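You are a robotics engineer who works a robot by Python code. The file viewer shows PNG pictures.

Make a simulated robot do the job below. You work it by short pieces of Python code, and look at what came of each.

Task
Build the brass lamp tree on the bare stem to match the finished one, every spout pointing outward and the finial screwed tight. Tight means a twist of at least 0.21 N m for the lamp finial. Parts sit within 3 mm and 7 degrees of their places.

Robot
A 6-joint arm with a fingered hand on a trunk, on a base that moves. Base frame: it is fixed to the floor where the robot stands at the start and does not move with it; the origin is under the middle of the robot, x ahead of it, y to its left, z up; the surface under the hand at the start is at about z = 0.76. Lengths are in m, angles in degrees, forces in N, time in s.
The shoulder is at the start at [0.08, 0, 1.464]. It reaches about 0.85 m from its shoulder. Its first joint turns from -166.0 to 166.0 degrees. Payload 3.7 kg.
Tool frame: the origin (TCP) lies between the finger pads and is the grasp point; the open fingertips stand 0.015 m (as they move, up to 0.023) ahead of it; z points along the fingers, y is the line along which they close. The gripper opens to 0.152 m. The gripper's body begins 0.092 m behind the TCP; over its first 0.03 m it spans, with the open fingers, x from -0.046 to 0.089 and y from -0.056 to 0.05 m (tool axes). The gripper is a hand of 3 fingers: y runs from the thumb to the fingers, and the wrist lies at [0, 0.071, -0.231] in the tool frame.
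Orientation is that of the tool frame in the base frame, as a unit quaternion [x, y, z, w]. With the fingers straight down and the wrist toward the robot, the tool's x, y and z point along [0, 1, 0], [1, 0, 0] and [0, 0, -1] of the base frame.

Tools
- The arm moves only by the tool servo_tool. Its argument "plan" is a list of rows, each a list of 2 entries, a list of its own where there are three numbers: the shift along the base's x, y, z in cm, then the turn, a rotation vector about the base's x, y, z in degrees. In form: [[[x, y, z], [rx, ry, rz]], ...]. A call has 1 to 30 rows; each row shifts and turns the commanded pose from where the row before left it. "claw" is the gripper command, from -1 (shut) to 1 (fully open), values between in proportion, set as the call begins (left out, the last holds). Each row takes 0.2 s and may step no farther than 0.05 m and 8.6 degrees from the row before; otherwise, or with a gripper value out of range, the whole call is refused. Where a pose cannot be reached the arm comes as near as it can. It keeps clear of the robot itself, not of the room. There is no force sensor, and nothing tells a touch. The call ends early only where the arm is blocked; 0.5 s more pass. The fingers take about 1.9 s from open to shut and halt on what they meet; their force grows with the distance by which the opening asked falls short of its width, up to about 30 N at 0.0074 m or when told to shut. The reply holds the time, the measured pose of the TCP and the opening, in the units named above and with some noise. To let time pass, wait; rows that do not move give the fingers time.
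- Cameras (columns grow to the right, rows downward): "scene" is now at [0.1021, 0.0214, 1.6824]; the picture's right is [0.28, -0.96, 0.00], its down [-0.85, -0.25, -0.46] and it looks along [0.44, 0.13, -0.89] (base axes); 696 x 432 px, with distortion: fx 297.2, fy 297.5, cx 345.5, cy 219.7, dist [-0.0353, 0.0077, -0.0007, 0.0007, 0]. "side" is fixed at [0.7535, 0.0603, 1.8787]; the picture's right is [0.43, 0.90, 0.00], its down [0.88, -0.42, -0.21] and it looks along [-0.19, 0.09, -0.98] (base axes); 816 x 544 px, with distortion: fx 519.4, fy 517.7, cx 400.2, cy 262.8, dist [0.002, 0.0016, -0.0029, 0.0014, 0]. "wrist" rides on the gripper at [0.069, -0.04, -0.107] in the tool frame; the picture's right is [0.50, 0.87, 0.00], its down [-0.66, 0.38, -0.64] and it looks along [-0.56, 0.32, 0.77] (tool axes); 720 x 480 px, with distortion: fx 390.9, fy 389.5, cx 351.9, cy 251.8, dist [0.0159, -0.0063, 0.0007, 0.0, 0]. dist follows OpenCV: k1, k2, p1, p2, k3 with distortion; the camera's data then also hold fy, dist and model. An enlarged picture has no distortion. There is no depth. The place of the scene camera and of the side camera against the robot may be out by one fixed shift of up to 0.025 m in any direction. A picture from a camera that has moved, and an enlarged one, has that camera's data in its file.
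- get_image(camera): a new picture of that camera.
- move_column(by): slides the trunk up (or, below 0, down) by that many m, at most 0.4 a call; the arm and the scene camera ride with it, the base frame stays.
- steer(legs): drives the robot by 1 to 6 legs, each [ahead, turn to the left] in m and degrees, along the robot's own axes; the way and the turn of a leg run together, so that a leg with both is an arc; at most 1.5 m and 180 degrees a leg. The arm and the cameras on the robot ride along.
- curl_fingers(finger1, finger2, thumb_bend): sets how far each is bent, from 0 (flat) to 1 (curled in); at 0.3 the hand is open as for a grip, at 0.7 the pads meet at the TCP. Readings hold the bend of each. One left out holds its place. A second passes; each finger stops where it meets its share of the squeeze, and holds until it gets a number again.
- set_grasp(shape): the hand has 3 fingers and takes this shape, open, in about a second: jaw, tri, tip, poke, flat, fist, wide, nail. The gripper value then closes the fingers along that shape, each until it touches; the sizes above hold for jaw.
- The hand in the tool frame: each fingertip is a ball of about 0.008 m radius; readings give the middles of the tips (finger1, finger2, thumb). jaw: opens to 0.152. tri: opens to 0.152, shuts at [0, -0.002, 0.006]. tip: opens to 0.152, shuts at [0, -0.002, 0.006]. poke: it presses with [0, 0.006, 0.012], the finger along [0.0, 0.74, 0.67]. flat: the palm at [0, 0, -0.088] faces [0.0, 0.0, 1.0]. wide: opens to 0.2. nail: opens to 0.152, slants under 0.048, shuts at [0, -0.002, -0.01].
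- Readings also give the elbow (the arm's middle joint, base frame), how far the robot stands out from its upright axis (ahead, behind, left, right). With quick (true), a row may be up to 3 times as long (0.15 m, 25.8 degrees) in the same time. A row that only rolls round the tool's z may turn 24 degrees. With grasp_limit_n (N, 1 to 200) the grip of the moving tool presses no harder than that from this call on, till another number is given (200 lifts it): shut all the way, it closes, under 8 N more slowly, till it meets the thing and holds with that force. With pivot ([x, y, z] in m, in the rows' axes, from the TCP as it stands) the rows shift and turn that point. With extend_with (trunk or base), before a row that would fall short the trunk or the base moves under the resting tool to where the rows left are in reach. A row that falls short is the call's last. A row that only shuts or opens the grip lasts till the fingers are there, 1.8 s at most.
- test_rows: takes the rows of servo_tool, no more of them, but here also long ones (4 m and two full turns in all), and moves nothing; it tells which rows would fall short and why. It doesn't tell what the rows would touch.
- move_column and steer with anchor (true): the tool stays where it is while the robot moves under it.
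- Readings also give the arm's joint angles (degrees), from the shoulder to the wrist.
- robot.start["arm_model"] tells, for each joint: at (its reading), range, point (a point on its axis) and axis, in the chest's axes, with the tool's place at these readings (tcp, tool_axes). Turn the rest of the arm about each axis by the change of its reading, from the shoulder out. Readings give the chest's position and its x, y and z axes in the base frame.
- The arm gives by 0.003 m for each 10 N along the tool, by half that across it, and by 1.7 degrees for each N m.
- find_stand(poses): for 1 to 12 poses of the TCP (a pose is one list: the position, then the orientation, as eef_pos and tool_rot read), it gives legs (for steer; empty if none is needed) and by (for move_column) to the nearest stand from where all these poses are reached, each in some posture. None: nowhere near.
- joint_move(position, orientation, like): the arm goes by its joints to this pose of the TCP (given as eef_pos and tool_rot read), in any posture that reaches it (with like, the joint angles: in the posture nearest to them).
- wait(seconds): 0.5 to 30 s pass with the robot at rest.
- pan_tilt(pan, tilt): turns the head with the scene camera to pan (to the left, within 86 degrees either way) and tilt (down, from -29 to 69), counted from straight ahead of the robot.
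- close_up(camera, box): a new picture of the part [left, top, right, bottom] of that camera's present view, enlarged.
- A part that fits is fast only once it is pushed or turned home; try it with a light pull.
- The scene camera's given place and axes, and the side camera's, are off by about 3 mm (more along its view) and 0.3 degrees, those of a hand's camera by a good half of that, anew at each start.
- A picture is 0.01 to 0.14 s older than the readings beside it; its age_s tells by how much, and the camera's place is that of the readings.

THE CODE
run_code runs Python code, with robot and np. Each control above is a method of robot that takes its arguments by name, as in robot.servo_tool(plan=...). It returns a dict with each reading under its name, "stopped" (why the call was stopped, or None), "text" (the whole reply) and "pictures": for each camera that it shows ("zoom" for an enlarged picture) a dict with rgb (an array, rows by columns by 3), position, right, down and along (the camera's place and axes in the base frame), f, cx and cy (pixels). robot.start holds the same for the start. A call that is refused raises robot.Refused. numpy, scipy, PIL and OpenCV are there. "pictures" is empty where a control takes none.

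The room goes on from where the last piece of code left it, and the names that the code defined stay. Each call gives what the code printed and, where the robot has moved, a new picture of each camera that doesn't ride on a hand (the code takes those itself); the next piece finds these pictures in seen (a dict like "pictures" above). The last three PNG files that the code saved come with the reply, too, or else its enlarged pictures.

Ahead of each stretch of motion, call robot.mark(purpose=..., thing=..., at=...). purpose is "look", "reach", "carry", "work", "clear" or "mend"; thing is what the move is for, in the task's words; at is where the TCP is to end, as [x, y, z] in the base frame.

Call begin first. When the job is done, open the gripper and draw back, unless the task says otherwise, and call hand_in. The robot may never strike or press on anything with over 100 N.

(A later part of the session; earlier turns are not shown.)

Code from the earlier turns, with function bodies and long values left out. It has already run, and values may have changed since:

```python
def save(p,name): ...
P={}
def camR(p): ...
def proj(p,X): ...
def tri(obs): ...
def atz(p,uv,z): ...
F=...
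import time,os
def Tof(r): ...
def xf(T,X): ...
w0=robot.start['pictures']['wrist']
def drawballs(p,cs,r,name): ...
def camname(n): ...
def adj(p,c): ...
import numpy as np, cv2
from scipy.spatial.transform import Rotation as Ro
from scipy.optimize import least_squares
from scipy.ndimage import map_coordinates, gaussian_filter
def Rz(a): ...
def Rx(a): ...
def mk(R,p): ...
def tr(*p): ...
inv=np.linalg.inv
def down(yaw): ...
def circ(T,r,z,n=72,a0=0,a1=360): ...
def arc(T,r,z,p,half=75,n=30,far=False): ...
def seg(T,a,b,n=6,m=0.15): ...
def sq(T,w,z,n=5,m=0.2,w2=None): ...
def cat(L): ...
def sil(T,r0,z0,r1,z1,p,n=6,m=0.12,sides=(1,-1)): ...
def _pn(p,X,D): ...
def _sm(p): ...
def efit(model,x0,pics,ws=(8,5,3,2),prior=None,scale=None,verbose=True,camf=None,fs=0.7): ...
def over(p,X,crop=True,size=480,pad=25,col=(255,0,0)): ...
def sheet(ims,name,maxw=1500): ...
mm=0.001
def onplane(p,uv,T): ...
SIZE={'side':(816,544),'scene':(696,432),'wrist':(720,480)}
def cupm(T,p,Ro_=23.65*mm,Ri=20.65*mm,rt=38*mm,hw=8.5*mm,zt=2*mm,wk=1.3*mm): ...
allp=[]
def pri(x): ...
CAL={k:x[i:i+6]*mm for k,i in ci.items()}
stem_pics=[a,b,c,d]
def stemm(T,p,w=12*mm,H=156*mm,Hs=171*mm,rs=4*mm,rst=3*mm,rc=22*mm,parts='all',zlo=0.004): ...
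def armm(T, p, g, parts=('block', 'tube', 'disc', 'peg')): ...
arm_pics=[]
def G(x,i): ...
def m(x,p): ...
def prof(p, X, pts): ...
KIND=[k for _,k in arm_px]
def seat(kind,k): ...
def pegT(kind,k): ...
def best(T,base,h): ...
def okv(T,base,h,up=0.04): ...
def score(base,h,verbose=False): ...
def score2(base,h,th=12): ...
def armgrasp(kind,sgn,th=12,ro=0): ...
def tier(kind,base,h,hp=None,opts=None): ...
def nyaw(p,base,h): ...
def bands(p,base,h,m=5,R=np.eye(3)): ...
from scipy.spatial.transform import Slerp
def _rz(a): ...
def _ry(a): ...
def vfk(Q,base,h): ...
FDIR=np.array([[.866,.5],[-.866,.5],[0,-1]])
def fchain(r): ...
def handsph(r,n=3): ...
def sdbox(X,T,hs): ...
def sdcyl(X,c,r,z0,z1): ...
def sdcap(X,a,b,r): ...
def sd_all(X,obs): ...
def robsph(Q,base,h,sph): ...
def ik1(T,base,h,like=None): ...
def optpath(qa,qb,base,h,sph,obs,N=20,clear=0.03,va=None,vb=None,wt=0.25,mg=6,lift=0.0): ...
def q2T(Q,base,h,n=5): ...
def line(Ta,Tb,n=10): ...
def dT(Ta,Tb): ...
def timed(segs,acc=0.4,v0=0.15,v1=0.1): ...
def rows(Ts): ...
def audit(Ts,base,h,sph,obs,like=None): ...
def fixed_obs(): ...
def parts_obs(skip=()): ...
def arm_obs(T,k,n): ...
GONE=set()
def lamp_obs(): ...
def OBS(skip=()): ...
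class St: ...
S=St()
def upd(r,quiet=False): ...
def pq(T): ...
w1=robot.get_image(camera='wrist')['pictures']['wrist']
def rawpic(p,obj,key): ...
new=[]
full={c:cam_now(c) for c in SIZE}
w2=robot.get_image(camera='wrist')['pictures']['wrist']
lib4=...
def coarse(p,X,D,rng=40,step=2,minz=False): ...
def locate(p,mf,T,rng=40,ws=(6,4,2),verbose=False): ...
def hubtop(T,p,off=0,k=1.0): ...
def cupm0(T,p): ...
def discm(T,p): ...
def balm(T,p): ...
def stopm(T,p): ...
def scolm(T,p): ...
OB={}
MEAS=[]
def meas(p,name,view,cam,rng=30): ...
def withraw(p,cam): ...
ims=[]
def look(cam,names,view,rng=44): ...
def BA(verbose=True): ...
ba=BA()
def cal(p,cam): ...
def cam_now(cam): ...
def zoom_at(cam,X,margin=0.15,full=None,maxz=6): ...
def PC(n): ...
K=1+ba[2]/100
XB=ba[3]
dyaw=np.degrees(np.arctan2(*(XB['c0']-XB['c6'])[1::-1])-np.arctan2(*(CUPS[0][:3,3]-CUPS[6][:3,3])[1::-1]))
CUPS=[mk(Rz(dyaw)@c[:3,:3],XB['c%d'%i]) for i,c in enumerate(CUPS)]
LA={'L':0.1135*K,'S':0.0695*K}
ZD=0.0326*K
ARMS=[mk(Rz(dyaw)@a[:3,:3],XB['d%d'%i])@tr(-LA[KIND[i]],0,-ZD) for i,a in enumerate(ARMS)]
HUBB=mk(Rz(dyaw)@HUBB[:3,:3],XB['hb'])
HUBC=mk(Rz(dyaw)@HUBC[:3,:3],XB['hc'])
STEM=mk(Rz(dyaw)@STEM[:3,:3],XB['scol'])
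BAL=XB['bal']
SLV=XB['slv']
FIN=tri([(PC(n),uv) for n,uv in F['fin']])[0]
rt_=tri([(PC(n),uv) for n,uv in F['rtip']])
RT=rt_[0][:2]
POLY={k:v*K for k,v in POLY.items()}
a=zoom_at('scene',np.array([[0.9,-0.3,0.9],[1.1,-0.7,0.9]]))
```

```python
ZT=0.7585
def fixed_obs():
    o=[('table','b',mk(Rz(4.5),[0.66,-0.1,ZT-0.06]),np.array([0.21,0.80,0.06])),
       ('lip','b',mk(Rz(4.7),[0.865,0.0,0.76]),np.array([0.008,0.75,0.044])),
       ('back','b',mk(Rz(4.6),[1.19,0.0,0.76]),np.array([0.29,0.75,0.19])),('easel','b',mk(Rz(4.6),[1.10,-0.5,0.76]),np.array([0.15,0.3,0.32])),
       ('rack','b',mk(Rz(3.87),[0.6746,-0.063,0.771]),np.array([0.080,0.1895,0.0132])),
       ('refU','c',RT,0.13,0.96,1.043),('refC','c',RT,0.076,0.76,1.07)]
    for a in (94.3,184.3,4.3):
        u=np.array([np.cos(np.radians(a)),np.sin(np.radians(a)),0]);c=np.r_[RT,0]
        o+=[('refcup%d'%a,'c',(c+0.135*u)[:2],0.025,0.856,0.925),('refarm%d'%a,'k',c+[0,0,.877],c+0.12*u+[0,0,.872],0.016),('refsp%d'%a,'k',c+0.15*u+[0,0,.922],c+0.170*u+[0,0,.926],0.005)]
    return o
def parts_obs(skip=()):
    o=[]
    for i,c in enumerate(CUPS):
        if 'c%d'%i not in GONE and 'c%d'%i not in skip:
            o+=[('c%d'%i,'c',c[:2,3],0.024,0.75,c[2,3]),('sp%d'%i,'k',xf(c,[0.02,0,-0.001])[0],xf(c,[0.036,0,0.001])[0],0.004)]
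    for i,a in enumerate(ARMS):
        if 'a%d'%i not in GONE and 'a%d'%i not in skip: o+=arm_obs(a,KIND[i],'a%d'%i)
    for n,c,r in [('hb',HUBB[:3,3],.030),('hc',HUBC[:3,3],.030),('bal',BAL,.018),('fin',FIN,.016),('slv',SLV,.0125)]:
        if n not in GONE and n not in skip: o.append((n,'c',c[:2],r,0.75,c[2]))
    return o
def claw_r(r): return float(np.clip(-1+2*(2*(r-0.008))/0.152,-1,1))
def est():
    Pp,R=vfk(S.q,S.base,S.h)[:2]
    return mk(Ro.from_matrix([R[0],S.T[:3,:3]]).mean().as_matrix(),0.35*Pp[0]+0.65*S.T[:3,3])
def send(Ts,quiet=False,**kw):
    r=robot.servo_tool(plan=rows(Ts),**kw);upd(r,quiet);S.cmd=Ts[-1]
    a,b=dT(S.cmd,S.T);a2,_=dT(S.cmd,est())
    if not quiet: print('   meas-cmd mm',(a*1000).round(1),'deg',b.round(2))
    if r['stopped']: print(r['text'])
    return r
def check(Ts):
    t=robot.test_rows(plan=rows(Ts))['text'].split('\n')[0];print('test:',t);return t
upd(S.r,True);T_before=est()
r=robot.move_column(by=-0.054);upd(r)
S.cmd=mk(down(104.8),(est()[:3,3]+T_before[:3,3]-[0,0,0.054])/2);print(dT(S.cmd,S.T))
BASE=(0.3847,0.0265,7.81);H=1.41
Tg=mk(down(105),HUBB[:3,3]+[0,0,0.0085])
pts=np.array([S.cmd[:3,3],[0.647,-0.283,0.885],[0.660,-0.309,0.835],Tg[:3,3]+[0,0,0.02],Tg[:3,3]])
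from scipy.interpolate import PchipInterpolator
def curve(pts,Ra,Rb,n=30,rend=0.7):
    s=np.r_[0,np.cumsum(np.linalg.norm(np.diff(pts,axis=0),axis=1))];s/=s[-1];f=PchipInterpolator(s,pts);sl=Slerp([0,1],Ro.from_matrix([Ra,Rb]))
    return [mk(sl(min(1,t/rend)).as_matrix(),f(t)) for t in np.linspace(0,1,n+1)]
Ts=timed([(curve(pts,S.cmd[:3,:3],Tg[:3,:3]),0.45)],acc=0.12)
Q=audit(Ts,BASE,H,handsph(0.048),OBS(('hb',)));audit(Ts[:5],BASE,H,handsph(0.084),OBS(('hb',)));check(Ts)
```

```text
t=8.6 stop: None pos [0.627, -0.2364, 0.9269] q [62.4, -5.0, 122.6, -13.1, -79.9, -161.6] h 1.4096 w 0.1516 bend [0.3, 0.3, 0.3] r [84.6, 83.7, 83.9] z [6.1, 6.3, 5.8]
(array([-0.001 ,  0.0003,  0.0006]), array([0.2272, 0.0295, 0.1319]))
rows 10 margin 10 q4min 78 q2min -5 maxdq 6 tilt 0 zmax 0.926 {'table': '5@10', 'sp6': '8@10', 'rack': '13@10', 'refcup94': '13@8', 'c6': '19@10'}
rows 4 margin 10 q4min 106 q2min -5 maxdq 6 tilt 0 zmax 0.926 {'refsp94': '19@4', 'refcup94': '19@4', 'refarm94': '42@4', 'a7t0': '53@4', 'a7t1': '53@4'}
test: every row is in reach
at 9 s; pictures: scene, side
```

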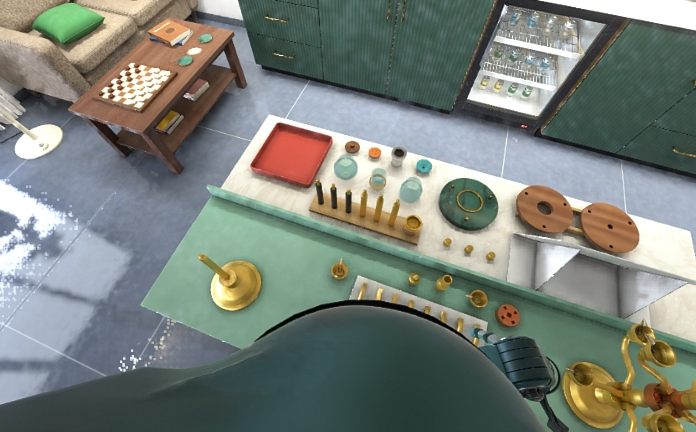

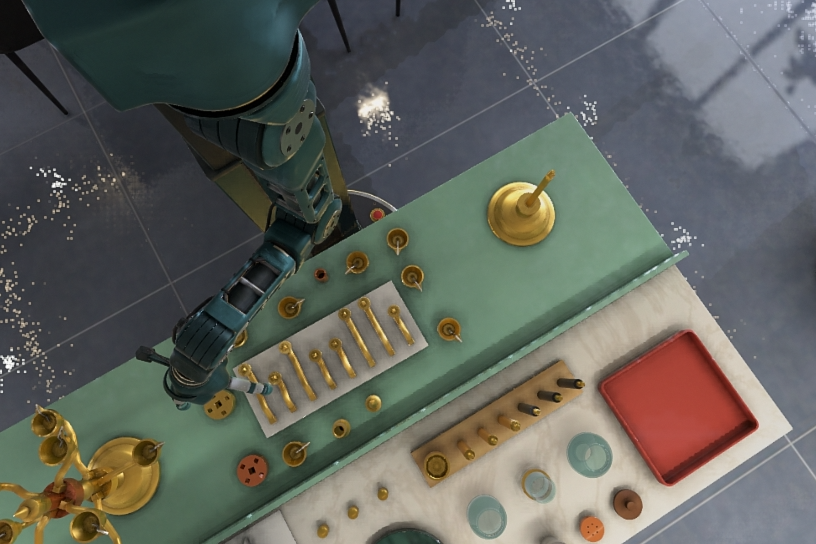

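```python
r=send(Ts,claw=claw_r(0.048));print(r['fingertips'])
w=cam_now('wrist');save(w,'a.png')
T2=locate(w,hubtop,HUBB,rng=16,ws=(4,3,2),verbose=True);print('hub',T2[:3,3],HUBB[:3,3],'cam in tool',xf(inv(S.cmd),w['position']))
```

```text
t=10.8 stop: None pos [0.6611, -0.3124, 0.7899] q [65.1, 7.2, 78.1, -15.2, -48.0, -155.7] h 1.4096 w 0.0795 bend [0.49, 0.49, 0.49] r [48.2, 48.4, 48.4] z [6.0, 5.8, 6.1]
   meas-cmd mm [-1.  -0.1  1. ] deg [ 0.34  0.04 -0.07]
[[0.0418, 0.0239, 0.006], [-0.042, 0.024, 0.0058], [-0.0002, -0.0484, 0.0061]]
  fit ['155/156 med 0.17']
hub [ 0.6624 -0.3138  0.7792] [ 0.6621 -0.3123  0.7804] cam in tool [[ 0.0696 -0.0407 -0.1067]]
at 11 s; pictures: scene, side, a.png
```

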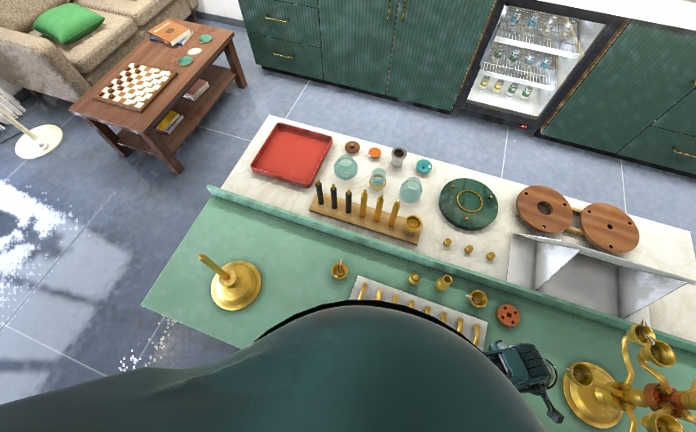

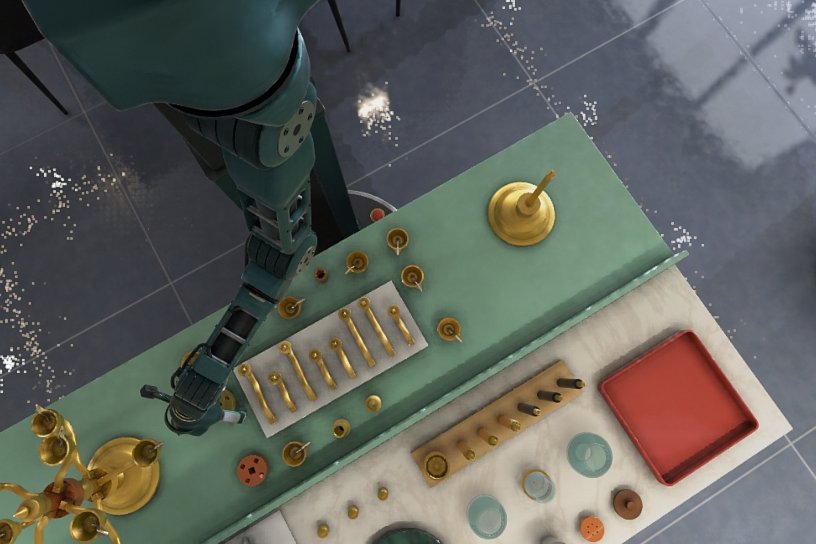

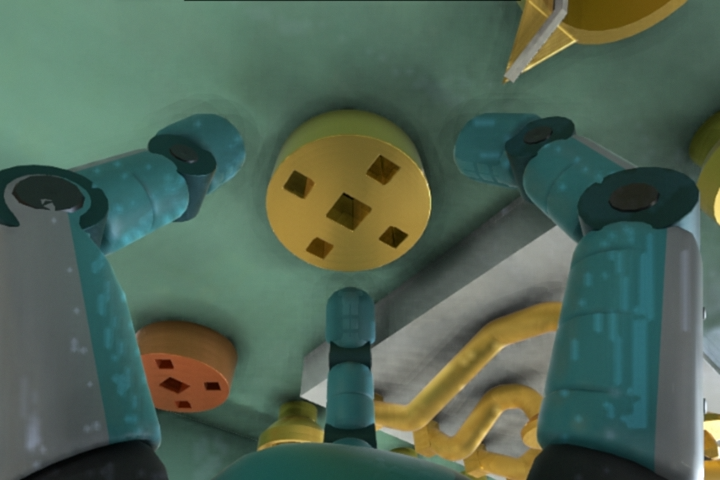

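```python
CAMT=np.array([0.0692,-0.0400,-0.1072])
def toolcam(p):
    """the wrist picture with its camera in the tool frame (fixed mount)"""
    q={k:v for k,v in p.items() if not k.startswith('_')};q['position']=CAMT.copy();q['right'],q['down'],q['along']=CAMR;return q
Rs=[camR(cal(w_,'wrist'))@T_[:3,:3] for w_,T_ in((w0,Tof(robot.start)),(w1,Tof(S.log[1])),(w2,Tof(S.log[2])))]+[camR(w)@S.T[:3,:3]]
CAMR=Ro.from_matrix(Rs).mean().as_matrix();print(CAMR,[Ro.from_matrix(CAMR.T@a).as_rotvec(degrees=True).round(2) for a in Rs])
wt=toolcam(w)
Tf1=mk(Rz(30),[0,0,0]);Tth=mk(Rz(-90),[0,0,0])
for off in(0.009,):
    print('f1',[(onplane(wt,uv,Tf1@tr(0,-off,0))*1000).round(1)[[0,2]].tolist() for uv in [(538,135),(633,196)]])
    print('th',[(onplane(wt,uv,Tth@tr(0,off,0))*1000).round(1)[[0,2]].tolist() for uv in [(185,152),(46,194)]])
    print('f1 open',[(onplane(wt,uv,Tf1@tr(0,-off,0))*1000).round(1)[[0,2]].tolist() for uv in [(632,101),(665,195)]])
    print('th open',[(onplane(wt,uv,Tth@tr(0,off,0))*1000).round(1)[[0,2]].tolist() for uv in [(63,97),(33,191)]])
z1=toolcam(zoom_at('wrist',xf(S.cmd,S.tips[0]+np.array([[.02,.02,0],[-.015,-.015,0]])),full=w));drawballs(z1,S.tips,0.008,'a.png')
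z2=toolcam(zoom_at('wrist',xf(S.cmd,S.tips[2]+np.array([[.02,.02,0],[-.015,-.015,0]])),full=w));drawballs(z2,S.tips,0.008,'b.png')
T2=locate(wt,hubtop,inv(S.cmd)@HUBB,rng=16,ws=(4,3,2));print('hub in tool',T2[:3,3])
```

```text
[[ 0.5002  0.8659 -0.0001]
 [-0.6626  0.3827 -0.6439]
 [-0.5575  0.3221  0.7651]] [array([0.01, 0.01, 0.03]), array([ 0.02, -0.08,  0.07]), array([-0.  ,  0.09, -0.09]), array([-0.03, -0.02, -0.01])]
f1 [[60.5, -10.5], [65.8, -44.3]]
th [[54.4, -14.1], [68.9, -46.1]]
f1 open [[80.4, -14.5], [69.6, -47.0]]
th open [[82.2, -14.6], [70.7, -46.6]]
hub in tool [-0.0002 -0.0014  0.0096]
at 11 s; pictures: a.png, b.png
```

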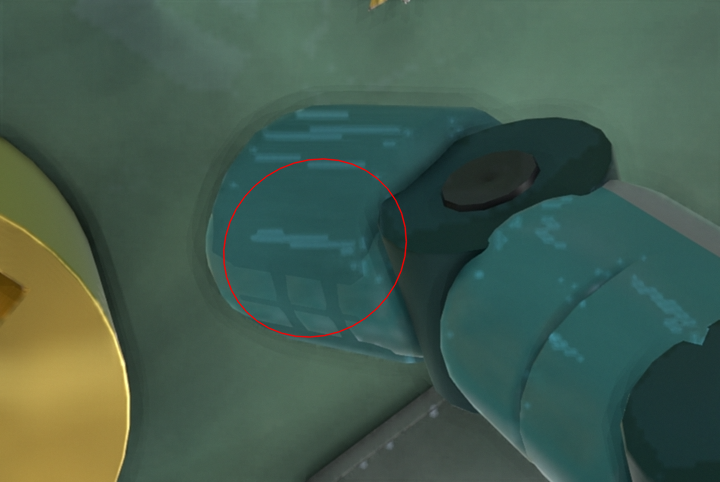

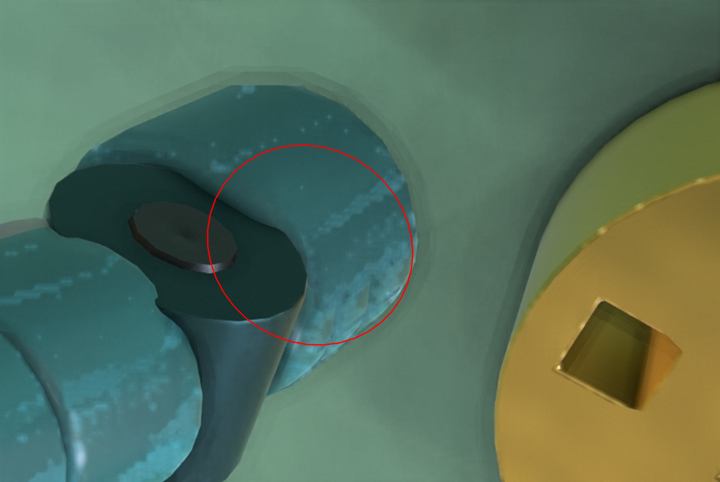

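```python
FK_R=np.array([0.008,0.0483,0.084])
FK_F=np.array([[[.008,.006],[.026,-.004],[.050,-.030],[.038,-.088]],[[.0483,.006],[.0605,-.0105],[.066,-.044],[.038,-.088]],[[.084,.006],[.0805,-.0145],[.070,-.047],[.038,-.088]]])
FK_T=np.array([[[.008,.006],[.022,-.010],[.050,-.032],[.038,-.088]],[[.0483,.006],[.0544,-.014],[.069,-.046],[.038,-.088]],[[.084,.006],[.082,-.0146],[.071,-.047],[.038,-.088]]])
def handsph(r,n=3):
    r=np.broadcast_to(r,3);S_=[]
    for k,(d,ri) in enumerate(zip(FDIR,r)):
        Pk=FK_T if k==2 else FK_F
        c=np.array([[np.interp(ri,FK_R,Pk[:,i,j]) for j in(0,1)] for i in range(4)]);c[0,0]+=0.002
        for i in range(3):
            for t in np.arange(n)/n:
                a=c[i]+(c[i+1]-c[i])*t;S_.append([a[0]*d[0],a[0]*d[1],a[1],(0.0103,0.011,0.0125)[i]])
    for a in range(0,360,45): S_.append([0.032*np.cos(np.radians(a)),0.032*np.sin(np.radians(a)),-0.106,0.018])
    S_+=[[0,0,-0.104,0.016],[0,0,-0.14,0.046],[0,0.035,-0.19,0.045],[0,0.0706,-0.2306,0.05],[0.072,-0.0415,-0.118,0.02],[0.05,-0.029,-0.125,0.016]]
    return np.array(S_)
Tg=S.cmd@tr(-0.0002,-0.0012,0.0116)
Ts=timed([(line(S.cmd,Tg),0.15)],acc=0.1,v0=0.1,v1=0.05);audit(Ts,BASE,H,handsph(0.048),OBS(('hb',)))
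send(Ts)
r=send([S.cmd,S.cmd],claw=-1,grasp_limit_n=15);print(r['text'])
w=cam_now('wrist');save(w,'a.png');wt=toolcam(w)
T2=locate(wt,hubtop,inv(S.cmd)@HUBB,rng=16,ws=(4,3,2));print('hub in tool',T2[:3,3])
```

```text
rows 2 margin 16 q4min 75 q2min 7 maxdq 2 tilt 0 zmax 0.789 {'table': '3@2', 'sp6': '7@2', 'rack': '9@2', 'refcup94': '11@0', 'c6': '16@2'}
t=11.5 stop: None pos [0.6616, -0.3126, 0.7758] q [65.3, 7.7, 74.7, -15.8, -45.2, -154.9] h 1.4096 w 0.0795 bend [0.49, 0.49, 0.49] r [48.2, 48.4, 48.4] z [6.0, 5.8, 6.1]
   meas-cmd mm [-1.   0.8 -1.5] deg [ 0.34  0.04 -0.18]
t=13.0 stop: None pos [0.6619, -0.3126, 0.7757] q [65.2, 7.7, 74.7, -15.8, -45.1, -154.9] h 1.4096 w 0.0536 bend [0.57, 0.55, 0.56] r [33.8, 36.5, 34.5] z [6.2, 5.0, 6.0]
   meas-cmd mm [-0.7  0.8 -1.6] deg [ 0.24 -0.08 -0.18]
clock: 13.0
eef_pos: [0.6619, -0.3126, 0.7757]
tool_rot: [-0.129, 0.992, 0.002, 0.001]
width: 0.0536
shape: jaw
bend: [0.57, 0.55, 0.56]
fingertips: [[0.029, 0.0174, 0.0062], [-0.0321, 0.0174, 0.005], [-0.0001, -0.0345, 0.006]]
joint angles: [65.2, 7.7, 0.0, 74.7, -15.8, -45.1, -154.9]
elbow: [0.5037, -0.0293, 1.0753]
joints allow a turn about the tool's z of: [110.0, -10.0]
trunk travel left (down, up): [-0.771, 0.069]
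robot x, y, heading: [0.3798, 0.0275, 7.9]
stands out: [0.295, 0.268, 0.304, 0.45]
chest position: [0.3838, 0.0253, 1.4096]
chest axes: [[0.9907, 0.136, -0.0002], [-0.136, 0.9907, 0.0003], [0.0003, -0.0003, 1.0]]
head pan, tilt: [16.4, 62.6]
hub in tool [-0.0011 -0.0008 -0.0038]
at 13 s; pictures: scene, side, a.png
```

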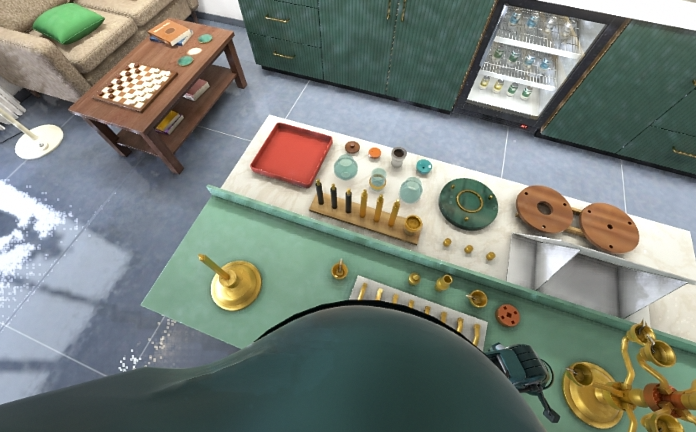

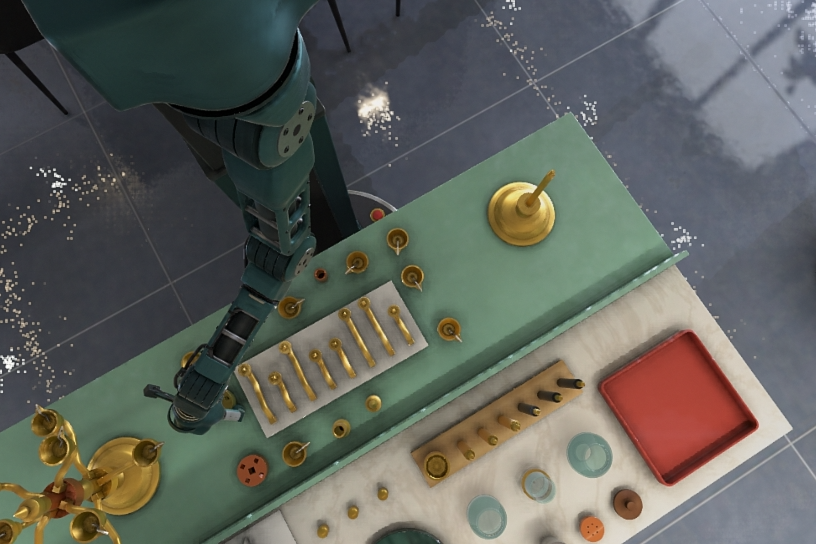

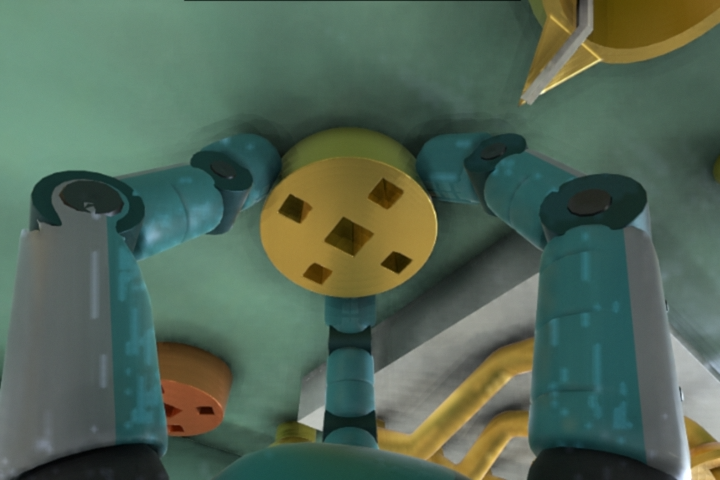

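```python
def pose6(T,x): return T@mk(Ro.from_rotvec(x[3:6],degrees=True).as_matrix(),x[:3]*mm)
def fit6(pics,mf,T,sig=(3,3,3,3,3,3),ws=(8,5,3,2),rng=0,verbose=True):
    if rng: T=tr(coarse(pics[0],*mf(T,pics[0]),rng=rng))@T
    x,sd=efit(lambda x,q:mf(pose6(T,x),q),np.zeros(6),pics,ws=ws,prior=list(sig),verbose=verbose);return pose6(T,x),sd
def desc(T):
    z=T[:3,2];return 'p %s yaw %.2f tilt(x,y) %s'%((T[:3,3]*1000).round(2),np.degrees(np.arctan2(T[1,0],T[0,0])),np.degrees(z[:2]).round(2))
def wzoom(Xtool,w,**k):
    wt=toolcam(w);u=proj(wt,Xtool);lo=u.min(0);hi=u.max(0);c=(lo+hi)/2;W,H_=SIZE['wrist']
    k_=min(1,max(((hi-lo)*1.2/[W,H_]).max(),1/6));h=np.array([W,H_])*k_/2;c=np.clip(c,h,np.array([W,H_])-h)
    return toolcam(robot.close_up(camera='wrist',box=[float(v) for v in np.concatenate([c-h,c+h]).clip(0,[W,H_,W,H_])])['pictures']['zoom'])
z=wzoom(circ(T2,0.032,0,12)[0],w)
def hubk(T,p,off=0,g=(29.72,12.45,20.48,8.4)):
    L=[circ(T,g[0]*mm,0,90),sq(T,g[1]*mm,0,6)]
    for j in range(4): L.append(sq(T@mk(Rz(off+90*j),[0,0,0])@tr(g[2]*mm,0,0),g[3]*mm,0,5))
    return cat(L)
def m(x,p): return cat([hubk(pose6(T2,x),p,0,(29.72,x[6],x[7],x[8])),arc(pose6(T2,x),x[10]*mm,-x[9]*mm,p,40)])
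x,sd=efit(m,[0,0,0,0,0,0,12.45,20.48,8.4,22,30],[z],ws=(8,5,3,2),prior=[3]*6+[1,1,1,2,.1]);print(x,sd)
HIN=pose6(T2,x);print(desc(S.T@HIN));sheet([over(z,m(x,z)[0],size=700)],'a.png')
```

```text
fit ['205/224 med 0.19']
[ 0.8653  0.5677 -1.2136 -0.1972  0.1346  0.0061 12.3438 20.4873  8.3551 20.4989 29.9646] [0.0528 0.0366 0.0843 0.0955 0.0979 0.0816 0.0663 0.0299 0.0394 0.3338 0.0952]
p [ 663.86 -312.41  778.31] yaw 10.72 tilt(x,y) [ 0.01 -0.02]
at 13 s; pictures: a.png
```

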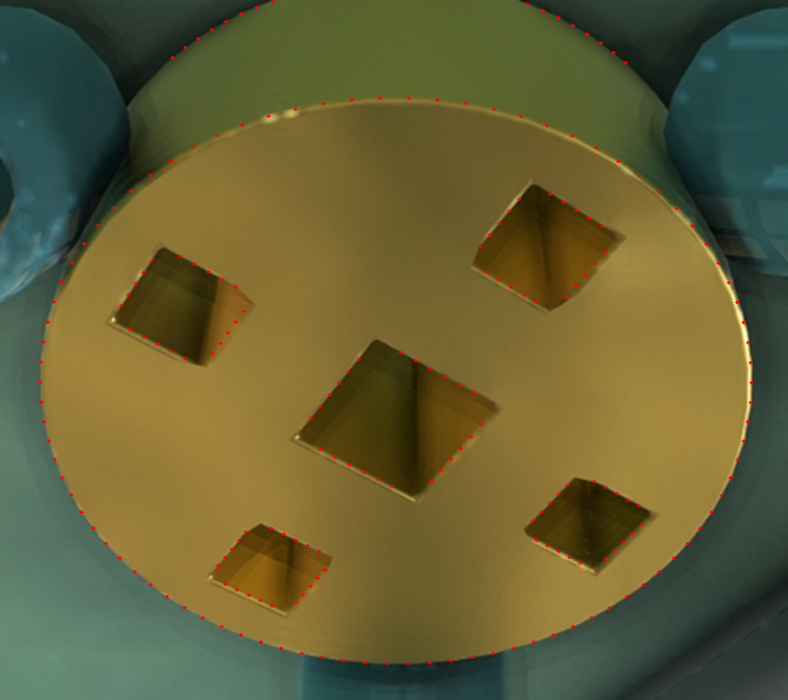

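```python
def ringsph(T,r,z,rad,n=8): return np.c_[circ(T,r,z,n)[0],np.full(n,rad)]
def transit(Ta,Tb,sph,obs,up=0.03,dn=0.0,vup=0.3,vdn=0.3,N=18,qa=None,qb=None,aobs=None,**k):
    T1=tr(0,0,up)@Ta;T2=tr(0,0,dn)@Tb
    qa=ik1(T1,BASE,H,S.q if qa is None else qa);qb=ik1(T2,BASE,H,qb)
    Q=optpath(qa,qb,BASE,H,sph,obs,N=N,va=[0,0,1] if up else None,vb=[0,0,-1] if dn else None,**k)
    mid=q2T(Q,BASE,H);mid[0]=T1;mid[-1]=T2
    segs=([(line(Ta,T1),vup)] if up else [])+[(mid,0.93)]+([(line(T2,Tb),vdn)] if dn else [])
    Ts=timed(segs,acc=0.25);audit(Ts,BASE,H,sph,aobs or obs,S.q);return Ts
GONE.add('hb')
yaw_s=np.degrees(np.arctan2(STEM[1,0],STEM[0,0]))
Hub_hover=mk(Rz(yaw_s+90),STEM[:3,3]+[0,0,0.177+0.008+0.021])
Th=Hub_hover@inv(HIN);print(desc(Th),ik1(Th,BASE,H))
sph=np.r_[handsph(0.036),ringsph(HIN,0.0195,-0.0105,0.0105)]
t=time.time();Ts=transit(S.cmd,Th,sph,OBS(),up=0.025,dn=0.008,lift=0.05);print(time.time()-t);check(Ts)
print(np.array([T[:3,3] for T in Ts[::2]]).round(3).tolist())
```

```text
p [ 568.8   449.58 1041.92] yaw -65.55 tilt(x,y) [-0.23  0.06] [ -75.9862   24.5908  109.901   -35.249  -107.7121 -139.7518]
rows 24 margin 6 q4min 75 q2min -8 maxdq 10 tilt 10 zmax 1.084 {'table': '0@0', 'refcup94': '7@2', 'sp6': '9@0', 'stud': '15@24', 'rack': '16@0'}
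9.513232469558716
test: every row is in reach
[[0.663, -0.313, 0.777], [0.663, -0.313, 0.805], [0.67, -0.285, 0.854], [0.69, -0.207, 0.897], [0.706, -0.122, 0.927], [0.715, -0.033, 0.953], [0.715, 0.054, 0.976], [0.705, 0.141, 1.001], [0.685, 0.227, 1.027], [0.654, 0.309, 1.055], [0.612, 0.388, 1.08], [0.571, 0.448, 1.068], [0.569, 0.45, 1.042]]
at 13 s; pictures: scene, side
```

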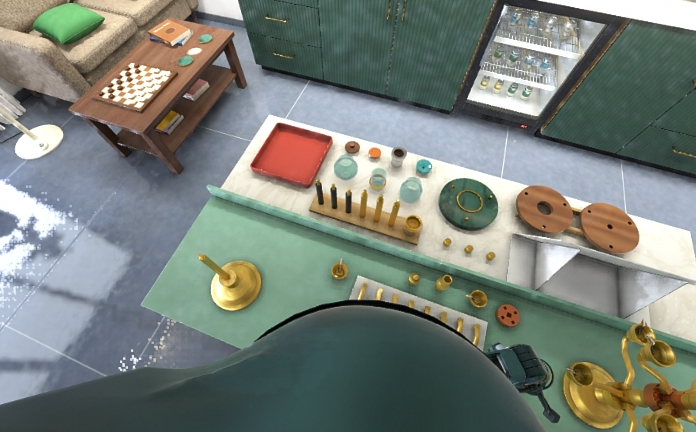

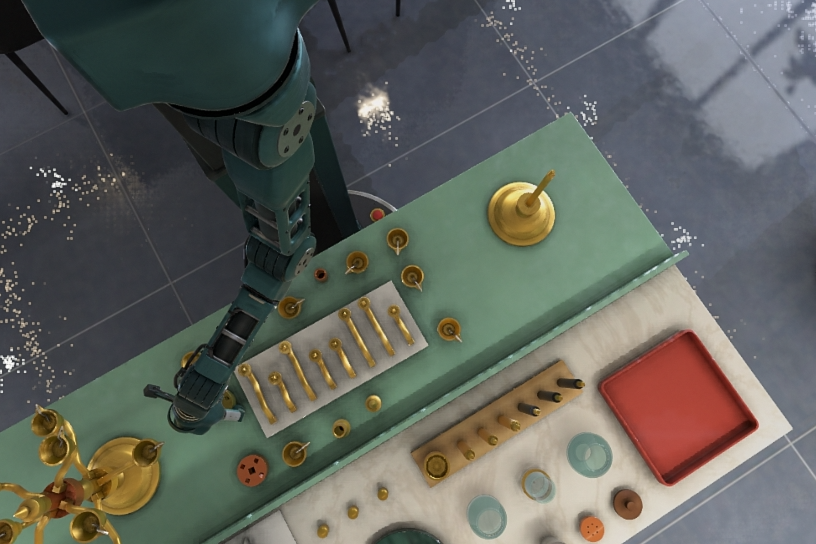

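```python
robot.mark(purpose='carry',thing='brass hub',at=[0.568,0.451,0.857])
r=send(Ts)
w=cam_now('wrist');save(w,'a.png')
sc=cam_now('scene');z=zoom_at('scene',STEM[:3,3]+np.array([[0,0,0.1],[0,0,0.22]]),full=sc);save(z,'b.png')
```

```text
t=19.0 stop: None pos [0.5686, 0.45, 1.0429] q [-75.8, 24.6, 110.2, -35.1, -107.8, -140.0] h 1.4100 w 0.0534 bend [0.57, 0.55, 0.56] r [33.8, 35.9, 34.5] z [6.2, 6.5, 6.0]
   meas-cmd mm [-0.2  0.4  1. ] deg [0.03 0.12 0.2 ]
at 19 s; pictures: scene, side, a.png, b.png
```

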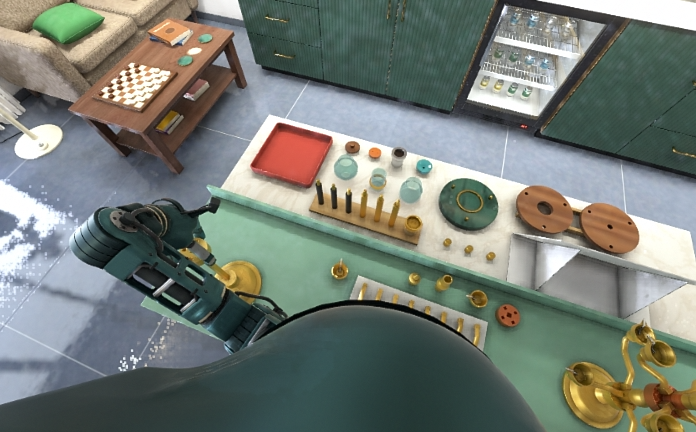

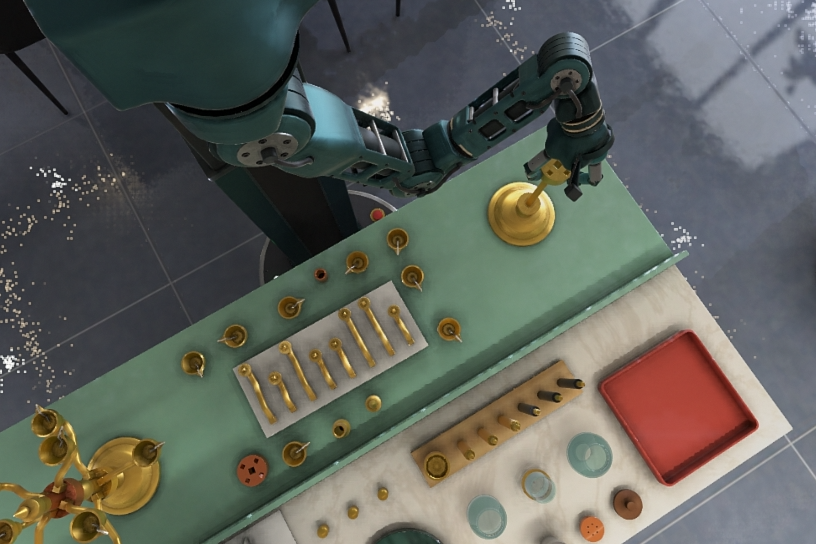

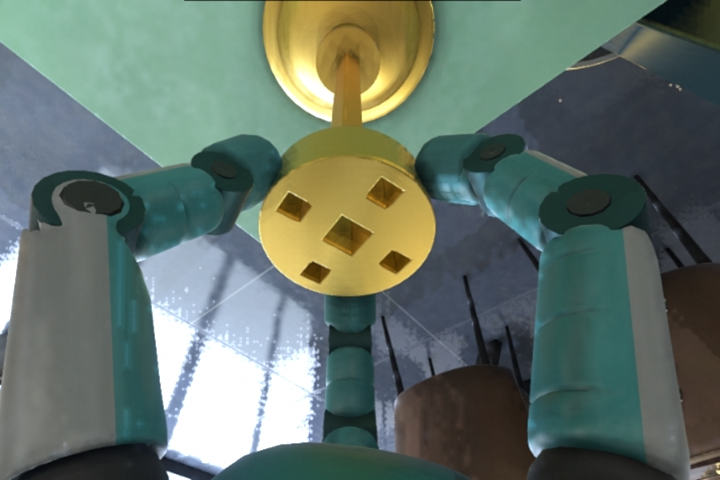

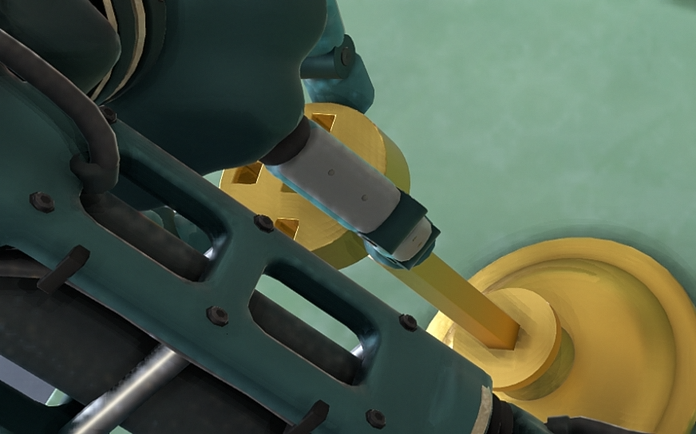

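```python
def stemk(T,p,zlo=0.004,zhi=None,parts=('edges','collar')):
    w_=11.9*mm;H_=162.7*mm;c=xf(inv(T),p['position'])[0];h=w_/2;L=[];zhi=zhi or H_-0.002
    cs=[(h,h),(-h,h),(-h,-h),(h,-h)];ns=[(0,1),(-1,0),(0,-1),(1,0)]
    vis=p.setdefault('_vis',[(c[0]*n[0]+c[1]*n[1])>0.012 for n in ns])
    if 'edges' in parts:
        for i in range(4):
            if vis[i] or vis[i-1]: L.append(seg(T,cs[i]+(zlo,),cs[i]+(zhi,),24,0.02))
    if 'collar' in parts: L.append(arc(T,23.97*mm,0,p,140,60))
    if 'stud' in parts: L+=[circ(T,3.06*mm,0.177,16),sil(T,3.95*mm,H_+0.004,3.95*mm,0.176,p,5)]
    return cat(L)
zh=wzoom(circ(HIN,0.032,0,12)[0],w);HIN,sd=fit6([zh],hubk,HIN);print('hub in tool',desc(HIN),sd.round(2))
St_=inv(S.cmd)@STEM;zs=wzoom(np.r_[circ(St_,0.03,0,12)[0],xf(St_,[0,0,0.12])],w)
mf=lambda T,p:stemk(T,p,0.004,0.10)
St2,sd=fit6([zs],mf,St_,sig=(3,3,0.8,0.15,0.15,1),rng=20);print('stem via wrist',desc(S.cmd@St2),sd.round(2),'\n known',desc(STEM))
print('hub via wrist',desc(S.cmd@HIN))
zd=zoom_at('side',circ(S.cmd@HIN,0.04,0,12)[0]);Hs,sd=fit6([zd,z],hubk,S.cmd@HIN,sig=(2,2,2,.2,.2,2),ws=(5,3,2));print('hub via side+scene',desc(Hs),sd.round(2))
sheet([over(zh,hubk(HIN,zh)[0]),over(zs,mf(St2,zs)[0]),over(zd,hubk(Hs,zd)[0])],'a.png')
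```

```text
fit ['186/194 med 0.24']
hub in tool p [-1.96 -0.81 -2.22] yaw -175.41 tilt(x,y) [-0.19  0.13] [0.05 0.04 0.09 0.1  0.1  0.09]
  fit ['128/132 med 0.27']
stem via wrist p [569.47 452.55 836.4 ] yaw 20.82 tilt(x,y) [-0.    0.01] [0.06 0.08 0.4  0.11 0.07 0.36] 
 known p [568.28 451.48 838.52] yaw 20.36 tilt(x,y) [0. 0.]
hub via wrist p [ 568.73  451.7  1044.14] yaw 109.86 tilt(x,y) [0.04 0.06]
  fit ['105/194 med 0.44', '100/194 med 0.37']
hub via side+scene p [ 567.84  451.23 1044.79] yaw 110.10 tilt(x,y) [0.01 0.03] [0.13 0.05 0.22 0.17 0.16 0.19]
at 19 s; pictures: a.png
```

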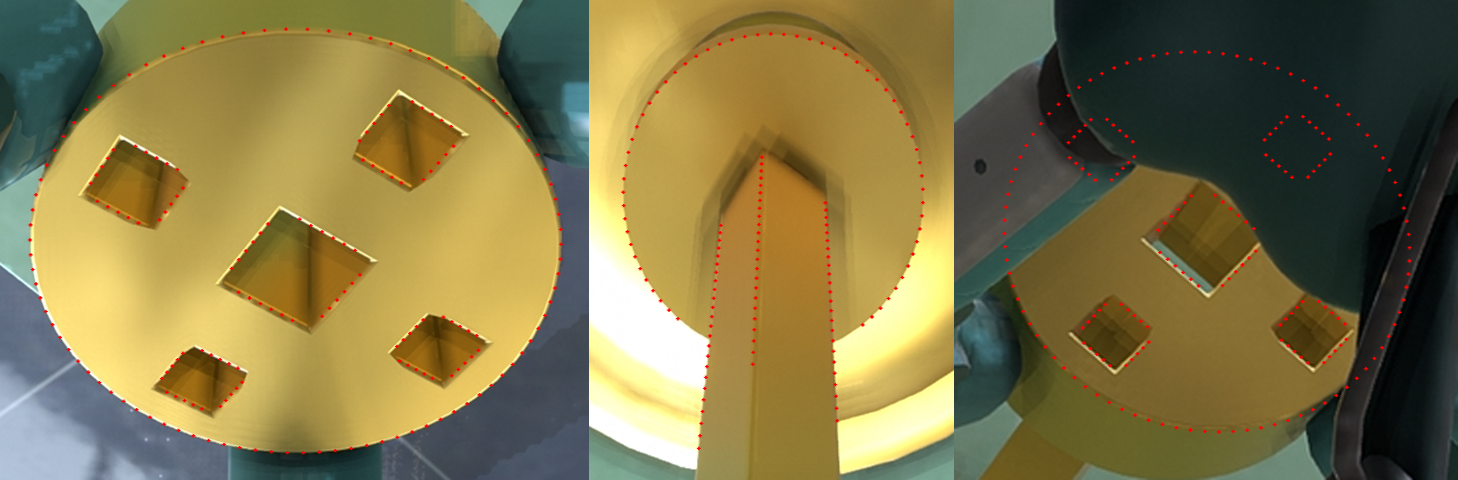

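```python
def about(T,c,R): return mk(R,c-R@c)@T
hc_=(S.cmd@HIN)[:3,3]
T1=tr(0.00055,0.0005,-0.005)@about(S.cmd,hc_,Rz(0.55));T2=tr(0,0,-0.023)@T1
Ts=timed([(line(S.cmd,T1),0.12),(line(T1,T2),0.09)],acc=0.05,v0=0.06,v1=0.05);print(len(Ts))
r=send(Ts)
w=cam_now('wrist');zh=wzoom(circ(HIN,0.036,0,12)[0],w);H2,sd=fit6([zh],hubk,HIN);print('hub in tool',desc(H2),'\n was',desc(HIN));save(zh,'a.png')
```

```text
8
t=20.9 stop: None pos [0.5694, 0.4493, 1.0148] q [-75.5, 22.0, 107.3, -33.5, -103.2, -137.2] h 1.4100 w 0.0535 bend [0.57, 0.55, 0.56] r [33.8, 35.9, 34.5] z [6.2, 6.5, 6.0]
   meas-cmd mm [ 0.  -0.8  0.9] deg [0.12 0.47 0.06]
  fit ['186/194 med 0.22']
hub in tool p [-2.05 -0.84 -2.19] yaw -175.30 tilt(x,y) [-0.13  0.3 ] 
 was p [-1.96 -0.81 -2.22] yaw -175.41 tilt(x,y) [-0.19  0.13]
at 21 s; pictures: scene, side, a.png
```

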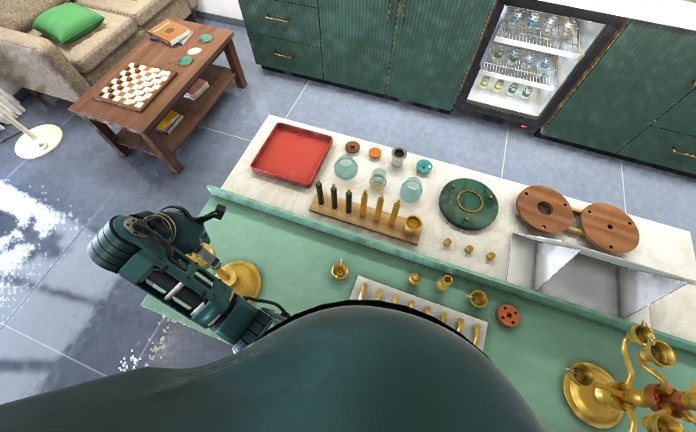

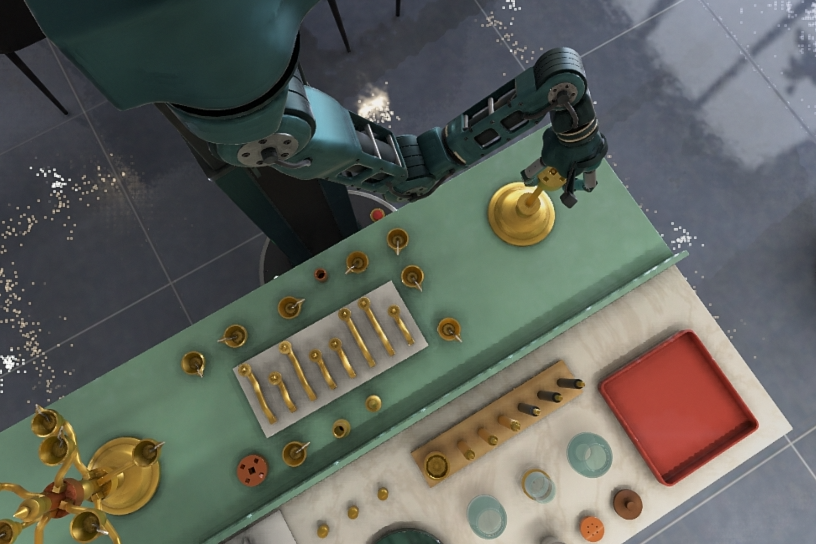

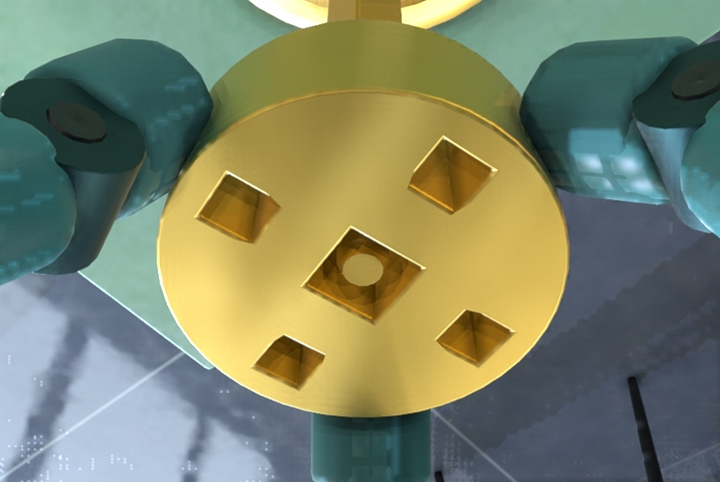

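```python
p=PC('tree_w');Xr=np.r_[RT,0.8]
print('ref foot',prof(p,Xr,[(295,168),(613,190),(320,190),(583,205),(345,235),(552,255),(378,262),(505,277),(398,258),(482,268),(405,283),(463,293),(372,322)]))
PIV=np.array([0,0.0182,0.0070])
def tilted(T,a): return T@tr(PIV)@mk(Rx(-a),[0,0,0])@tr(-PIV)
T0_=S.cmd;seat_dz=(S.cmd@HIN)[2,3]-(STEM[2,3]+0.021);print(seat_dz)
Ta=tr(0,0,-0.062)@T0_
lean=[tr(0,0,-0.016*t*t)@tilted(Ta,37*t) for t in np.linspace(0,1,13)]
Tend=tr(0,0,-(seat_dz-0.078-0.006))@lean[-1]
Ts=timed([(lean,0.55),(line(lean[-1],Tend),0.25)],acc=0.12)
sphT=handsph([0.035,0.036,0.084]);Q=audit(Ts,BASE,H,sphT,OBS());print(Q[[0,len(Q)//2,-1]].round(0))
print(xf(Tend,[[0,-0.086,0.006]]),np.hypot(*(xf(Tend,[[0,-0.086,0.006]])[0]-STEM[:3,3])[:2]))
```

```text
ref foot [[74.7, 767.0], [75.0, 756.5], [60.9, 774.7], [61.8, 764.9], [44.4, 793.1], [51.4, 790.1], [26.8, 802.8], [31.7, 802.3], [18.4, 799.6], [20.4, 799.3], [12.6, 810.4], [14.2, 811.6], [22.9, 829.4]]
0.15661427838192743
rows 16 margin 17 q4min 44 q2min 17 maxdq 6 tilt 37 zmax 0.952 {'dome': '1@16', 'foot': '10@16', 'collar': '12@16', 'stem': '16@13', 'stud': '17@7'}
[[ -76.   17.  100.  -33.  -93. -130.]
 [ -62.   31.   73.   -6.  -98. -136.]
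 [ -60.   37.   44.   -2.  -78. -137.]]
[[0.6286 0.4779 0.7942]] 0.06580593544755498
at 21 s; pictures: none, as the robot has not moved
```

```python
r=send(timed([(line(S.cmd,Ta),0.2)],acc=0.1,v0=0.08,v1=0.06))
r=robot.curl_fingers(finger1=0.58,finger2=0.57,thumb_bend=0.2);upd(r);print(r['fingertips'])
w=cam_now('wrist');save(w,'b.png');zh=wzoom(circ(HIN,0.036,0,12)[0],w);H2,sd=fit6([zh],hubk,HIN,rng=30);print('hub in tool',desc(H2),'\n was',desc(HIN))
```

```text
t=23.0 stop: None pos [0.5691, 0.4496, 0.9525] q [-75.5, 17.5, 99.6, -32.6, -93.0, -130.6] h 1.4100 w 0.0532 bend [0.57, 0.55, 0.56] r [33.8, 35.9, 34.5] z [6.2, 6.5, 6.0]
   meas-cmd mm [-0.3 -0.5  0.6] deg [0.12 0.47 0.06]
t=24.5 stop: None pos [0.5681, 0.4488, 0.9517] q [-75.5, 17.5, 99.7, -32.6, -93.1, -130.5] h 1.4100 w 0.0829 bend [0.57, 0.56, 0.37] r [32.8, 35.9, 76.9] z [5.6, 6.5, 6.7]
[[0.029, 0.0153, 0.0056], [-0.0308, 0.0185, 0.0065], [0.0003, -0.0769, 0.0067]]
  fit ['20/194 med 0.50']
hub in tool p [-3.11 -4.01  1.78] yaw -175.93 tilt(x,y) [2.77 1.2 ] 
 was p [-1.96 -0.81 -2.22] yaw -175.41 tilt(x,y) [-0.19  0.13]
at 24 s; pictures: scene, side, b.png
```

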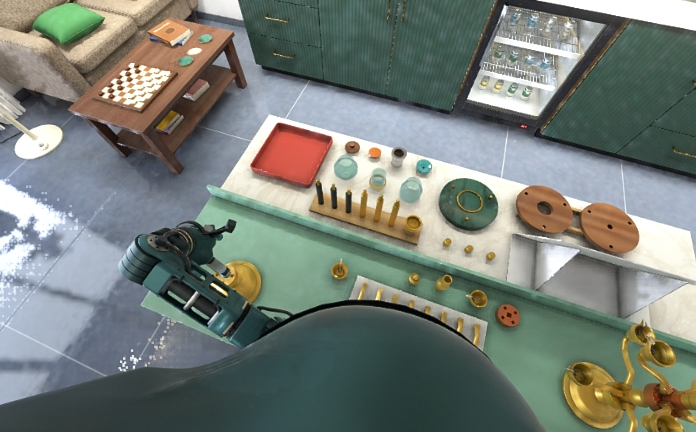

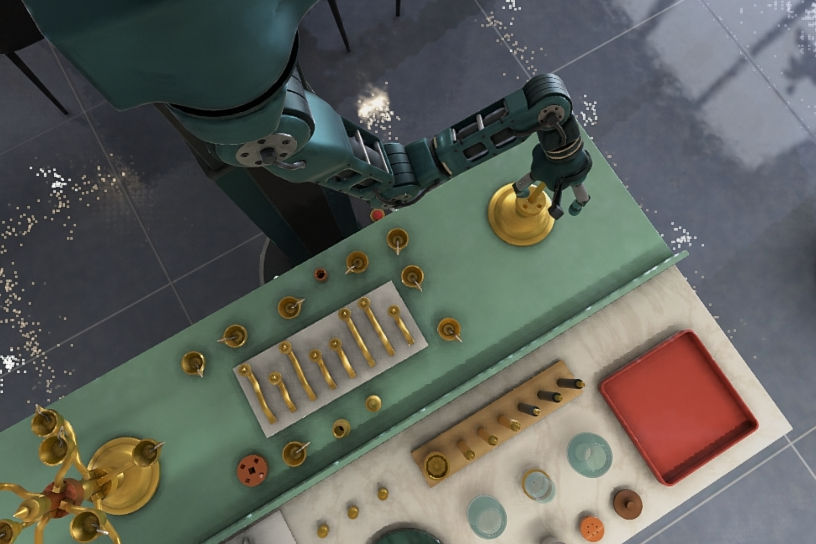

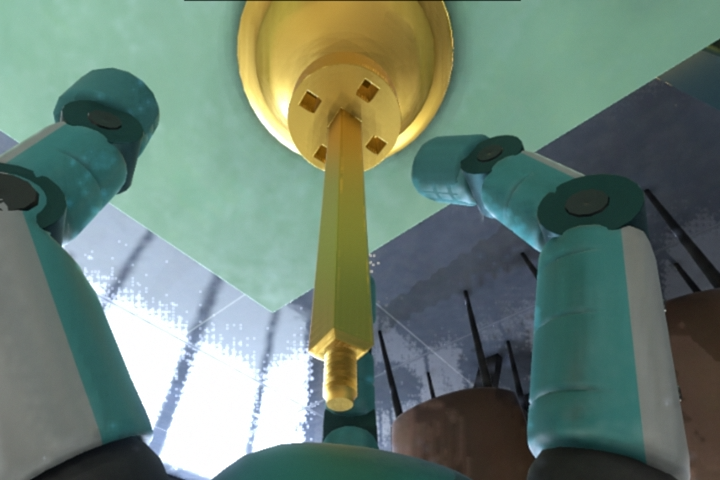

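```python
Hw=mk(Rz(yaw_s),STEM[:3,3]+[0,0,0.021]);Hi=inv(S.cmd)@Hw
zh=wzoom(circ(Hi,0.036,0,12)[0],w);H2,sd=fit6([zh],hubk,Hi,sig=(3,3,3,.3,.3,2),rng=30);print('hub wrist',desc(S.cmd@H2),sd.round(2))
St_=inv(S.cmd)@STEM;zs=wzoom(np.r_[circ(St_,0.012,0.177,8)[0],circ(St_,0.012,0.12,8)[0]],w)
mf=lambda T,p:stemk(T,p,0.11,None,('edges','stud'))
St2,sd=fit6([zs],mf,St_,sig=(3,3,3,0.1,0.1,1),rng=50);print('stem via wrist',desc(S.cmd@St2),sd.round(2),'\n known',desc(STEM))
zd=zoom_at('side',circ(Hw,0.08,-0.09,12)[0]);zc=zoom_at('scene',circ(Hw,0.08,-0.09,12)[0])
Hs,sd=fit6([zd,zc],hubk,Hw,sig=(2,2,2,.2,.2,2),ws=(5,3,2));print('hub via side+scene',desc(Hs),sd.round(2))
sheet([over(zh,hubk(H2,zh)[0]),over(zs,mf(St2,zs)[0]),over(zd,hubk(Hs,zd)[0],pad=150)],'a.png')
```

```text
fit ['162/194 med 0.35']
hub wrist p [570.47 454.   858.03] yaw 20.84 tilt(x,y) [0.03 0.63] [0.05 0.07 0.21 0.21 0.2  0.12]
  fit ['97/98 med 0.32']
stem via wrist p [569.85 454.08 837.33] yaw 20.94 tilt(x,y) [-0.14 -0.16] [0.22 0.31 0.15 0.09 0.07 0.3 ] 
 known p [568.28 451.48 838.52] yaw 20.36 tilt(x,y) [0. 0.]
  fit ['150/194 med 0.40', '121/194 med 0.22']
hub via side+scene p [568.22 451.55 860.64] yaw 21.01 tilt(x,y) [-0.01  0.12] [0.05 0.13 0.28 0.17 0.18 0.19]
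at 24 s; pictures: a.png
```

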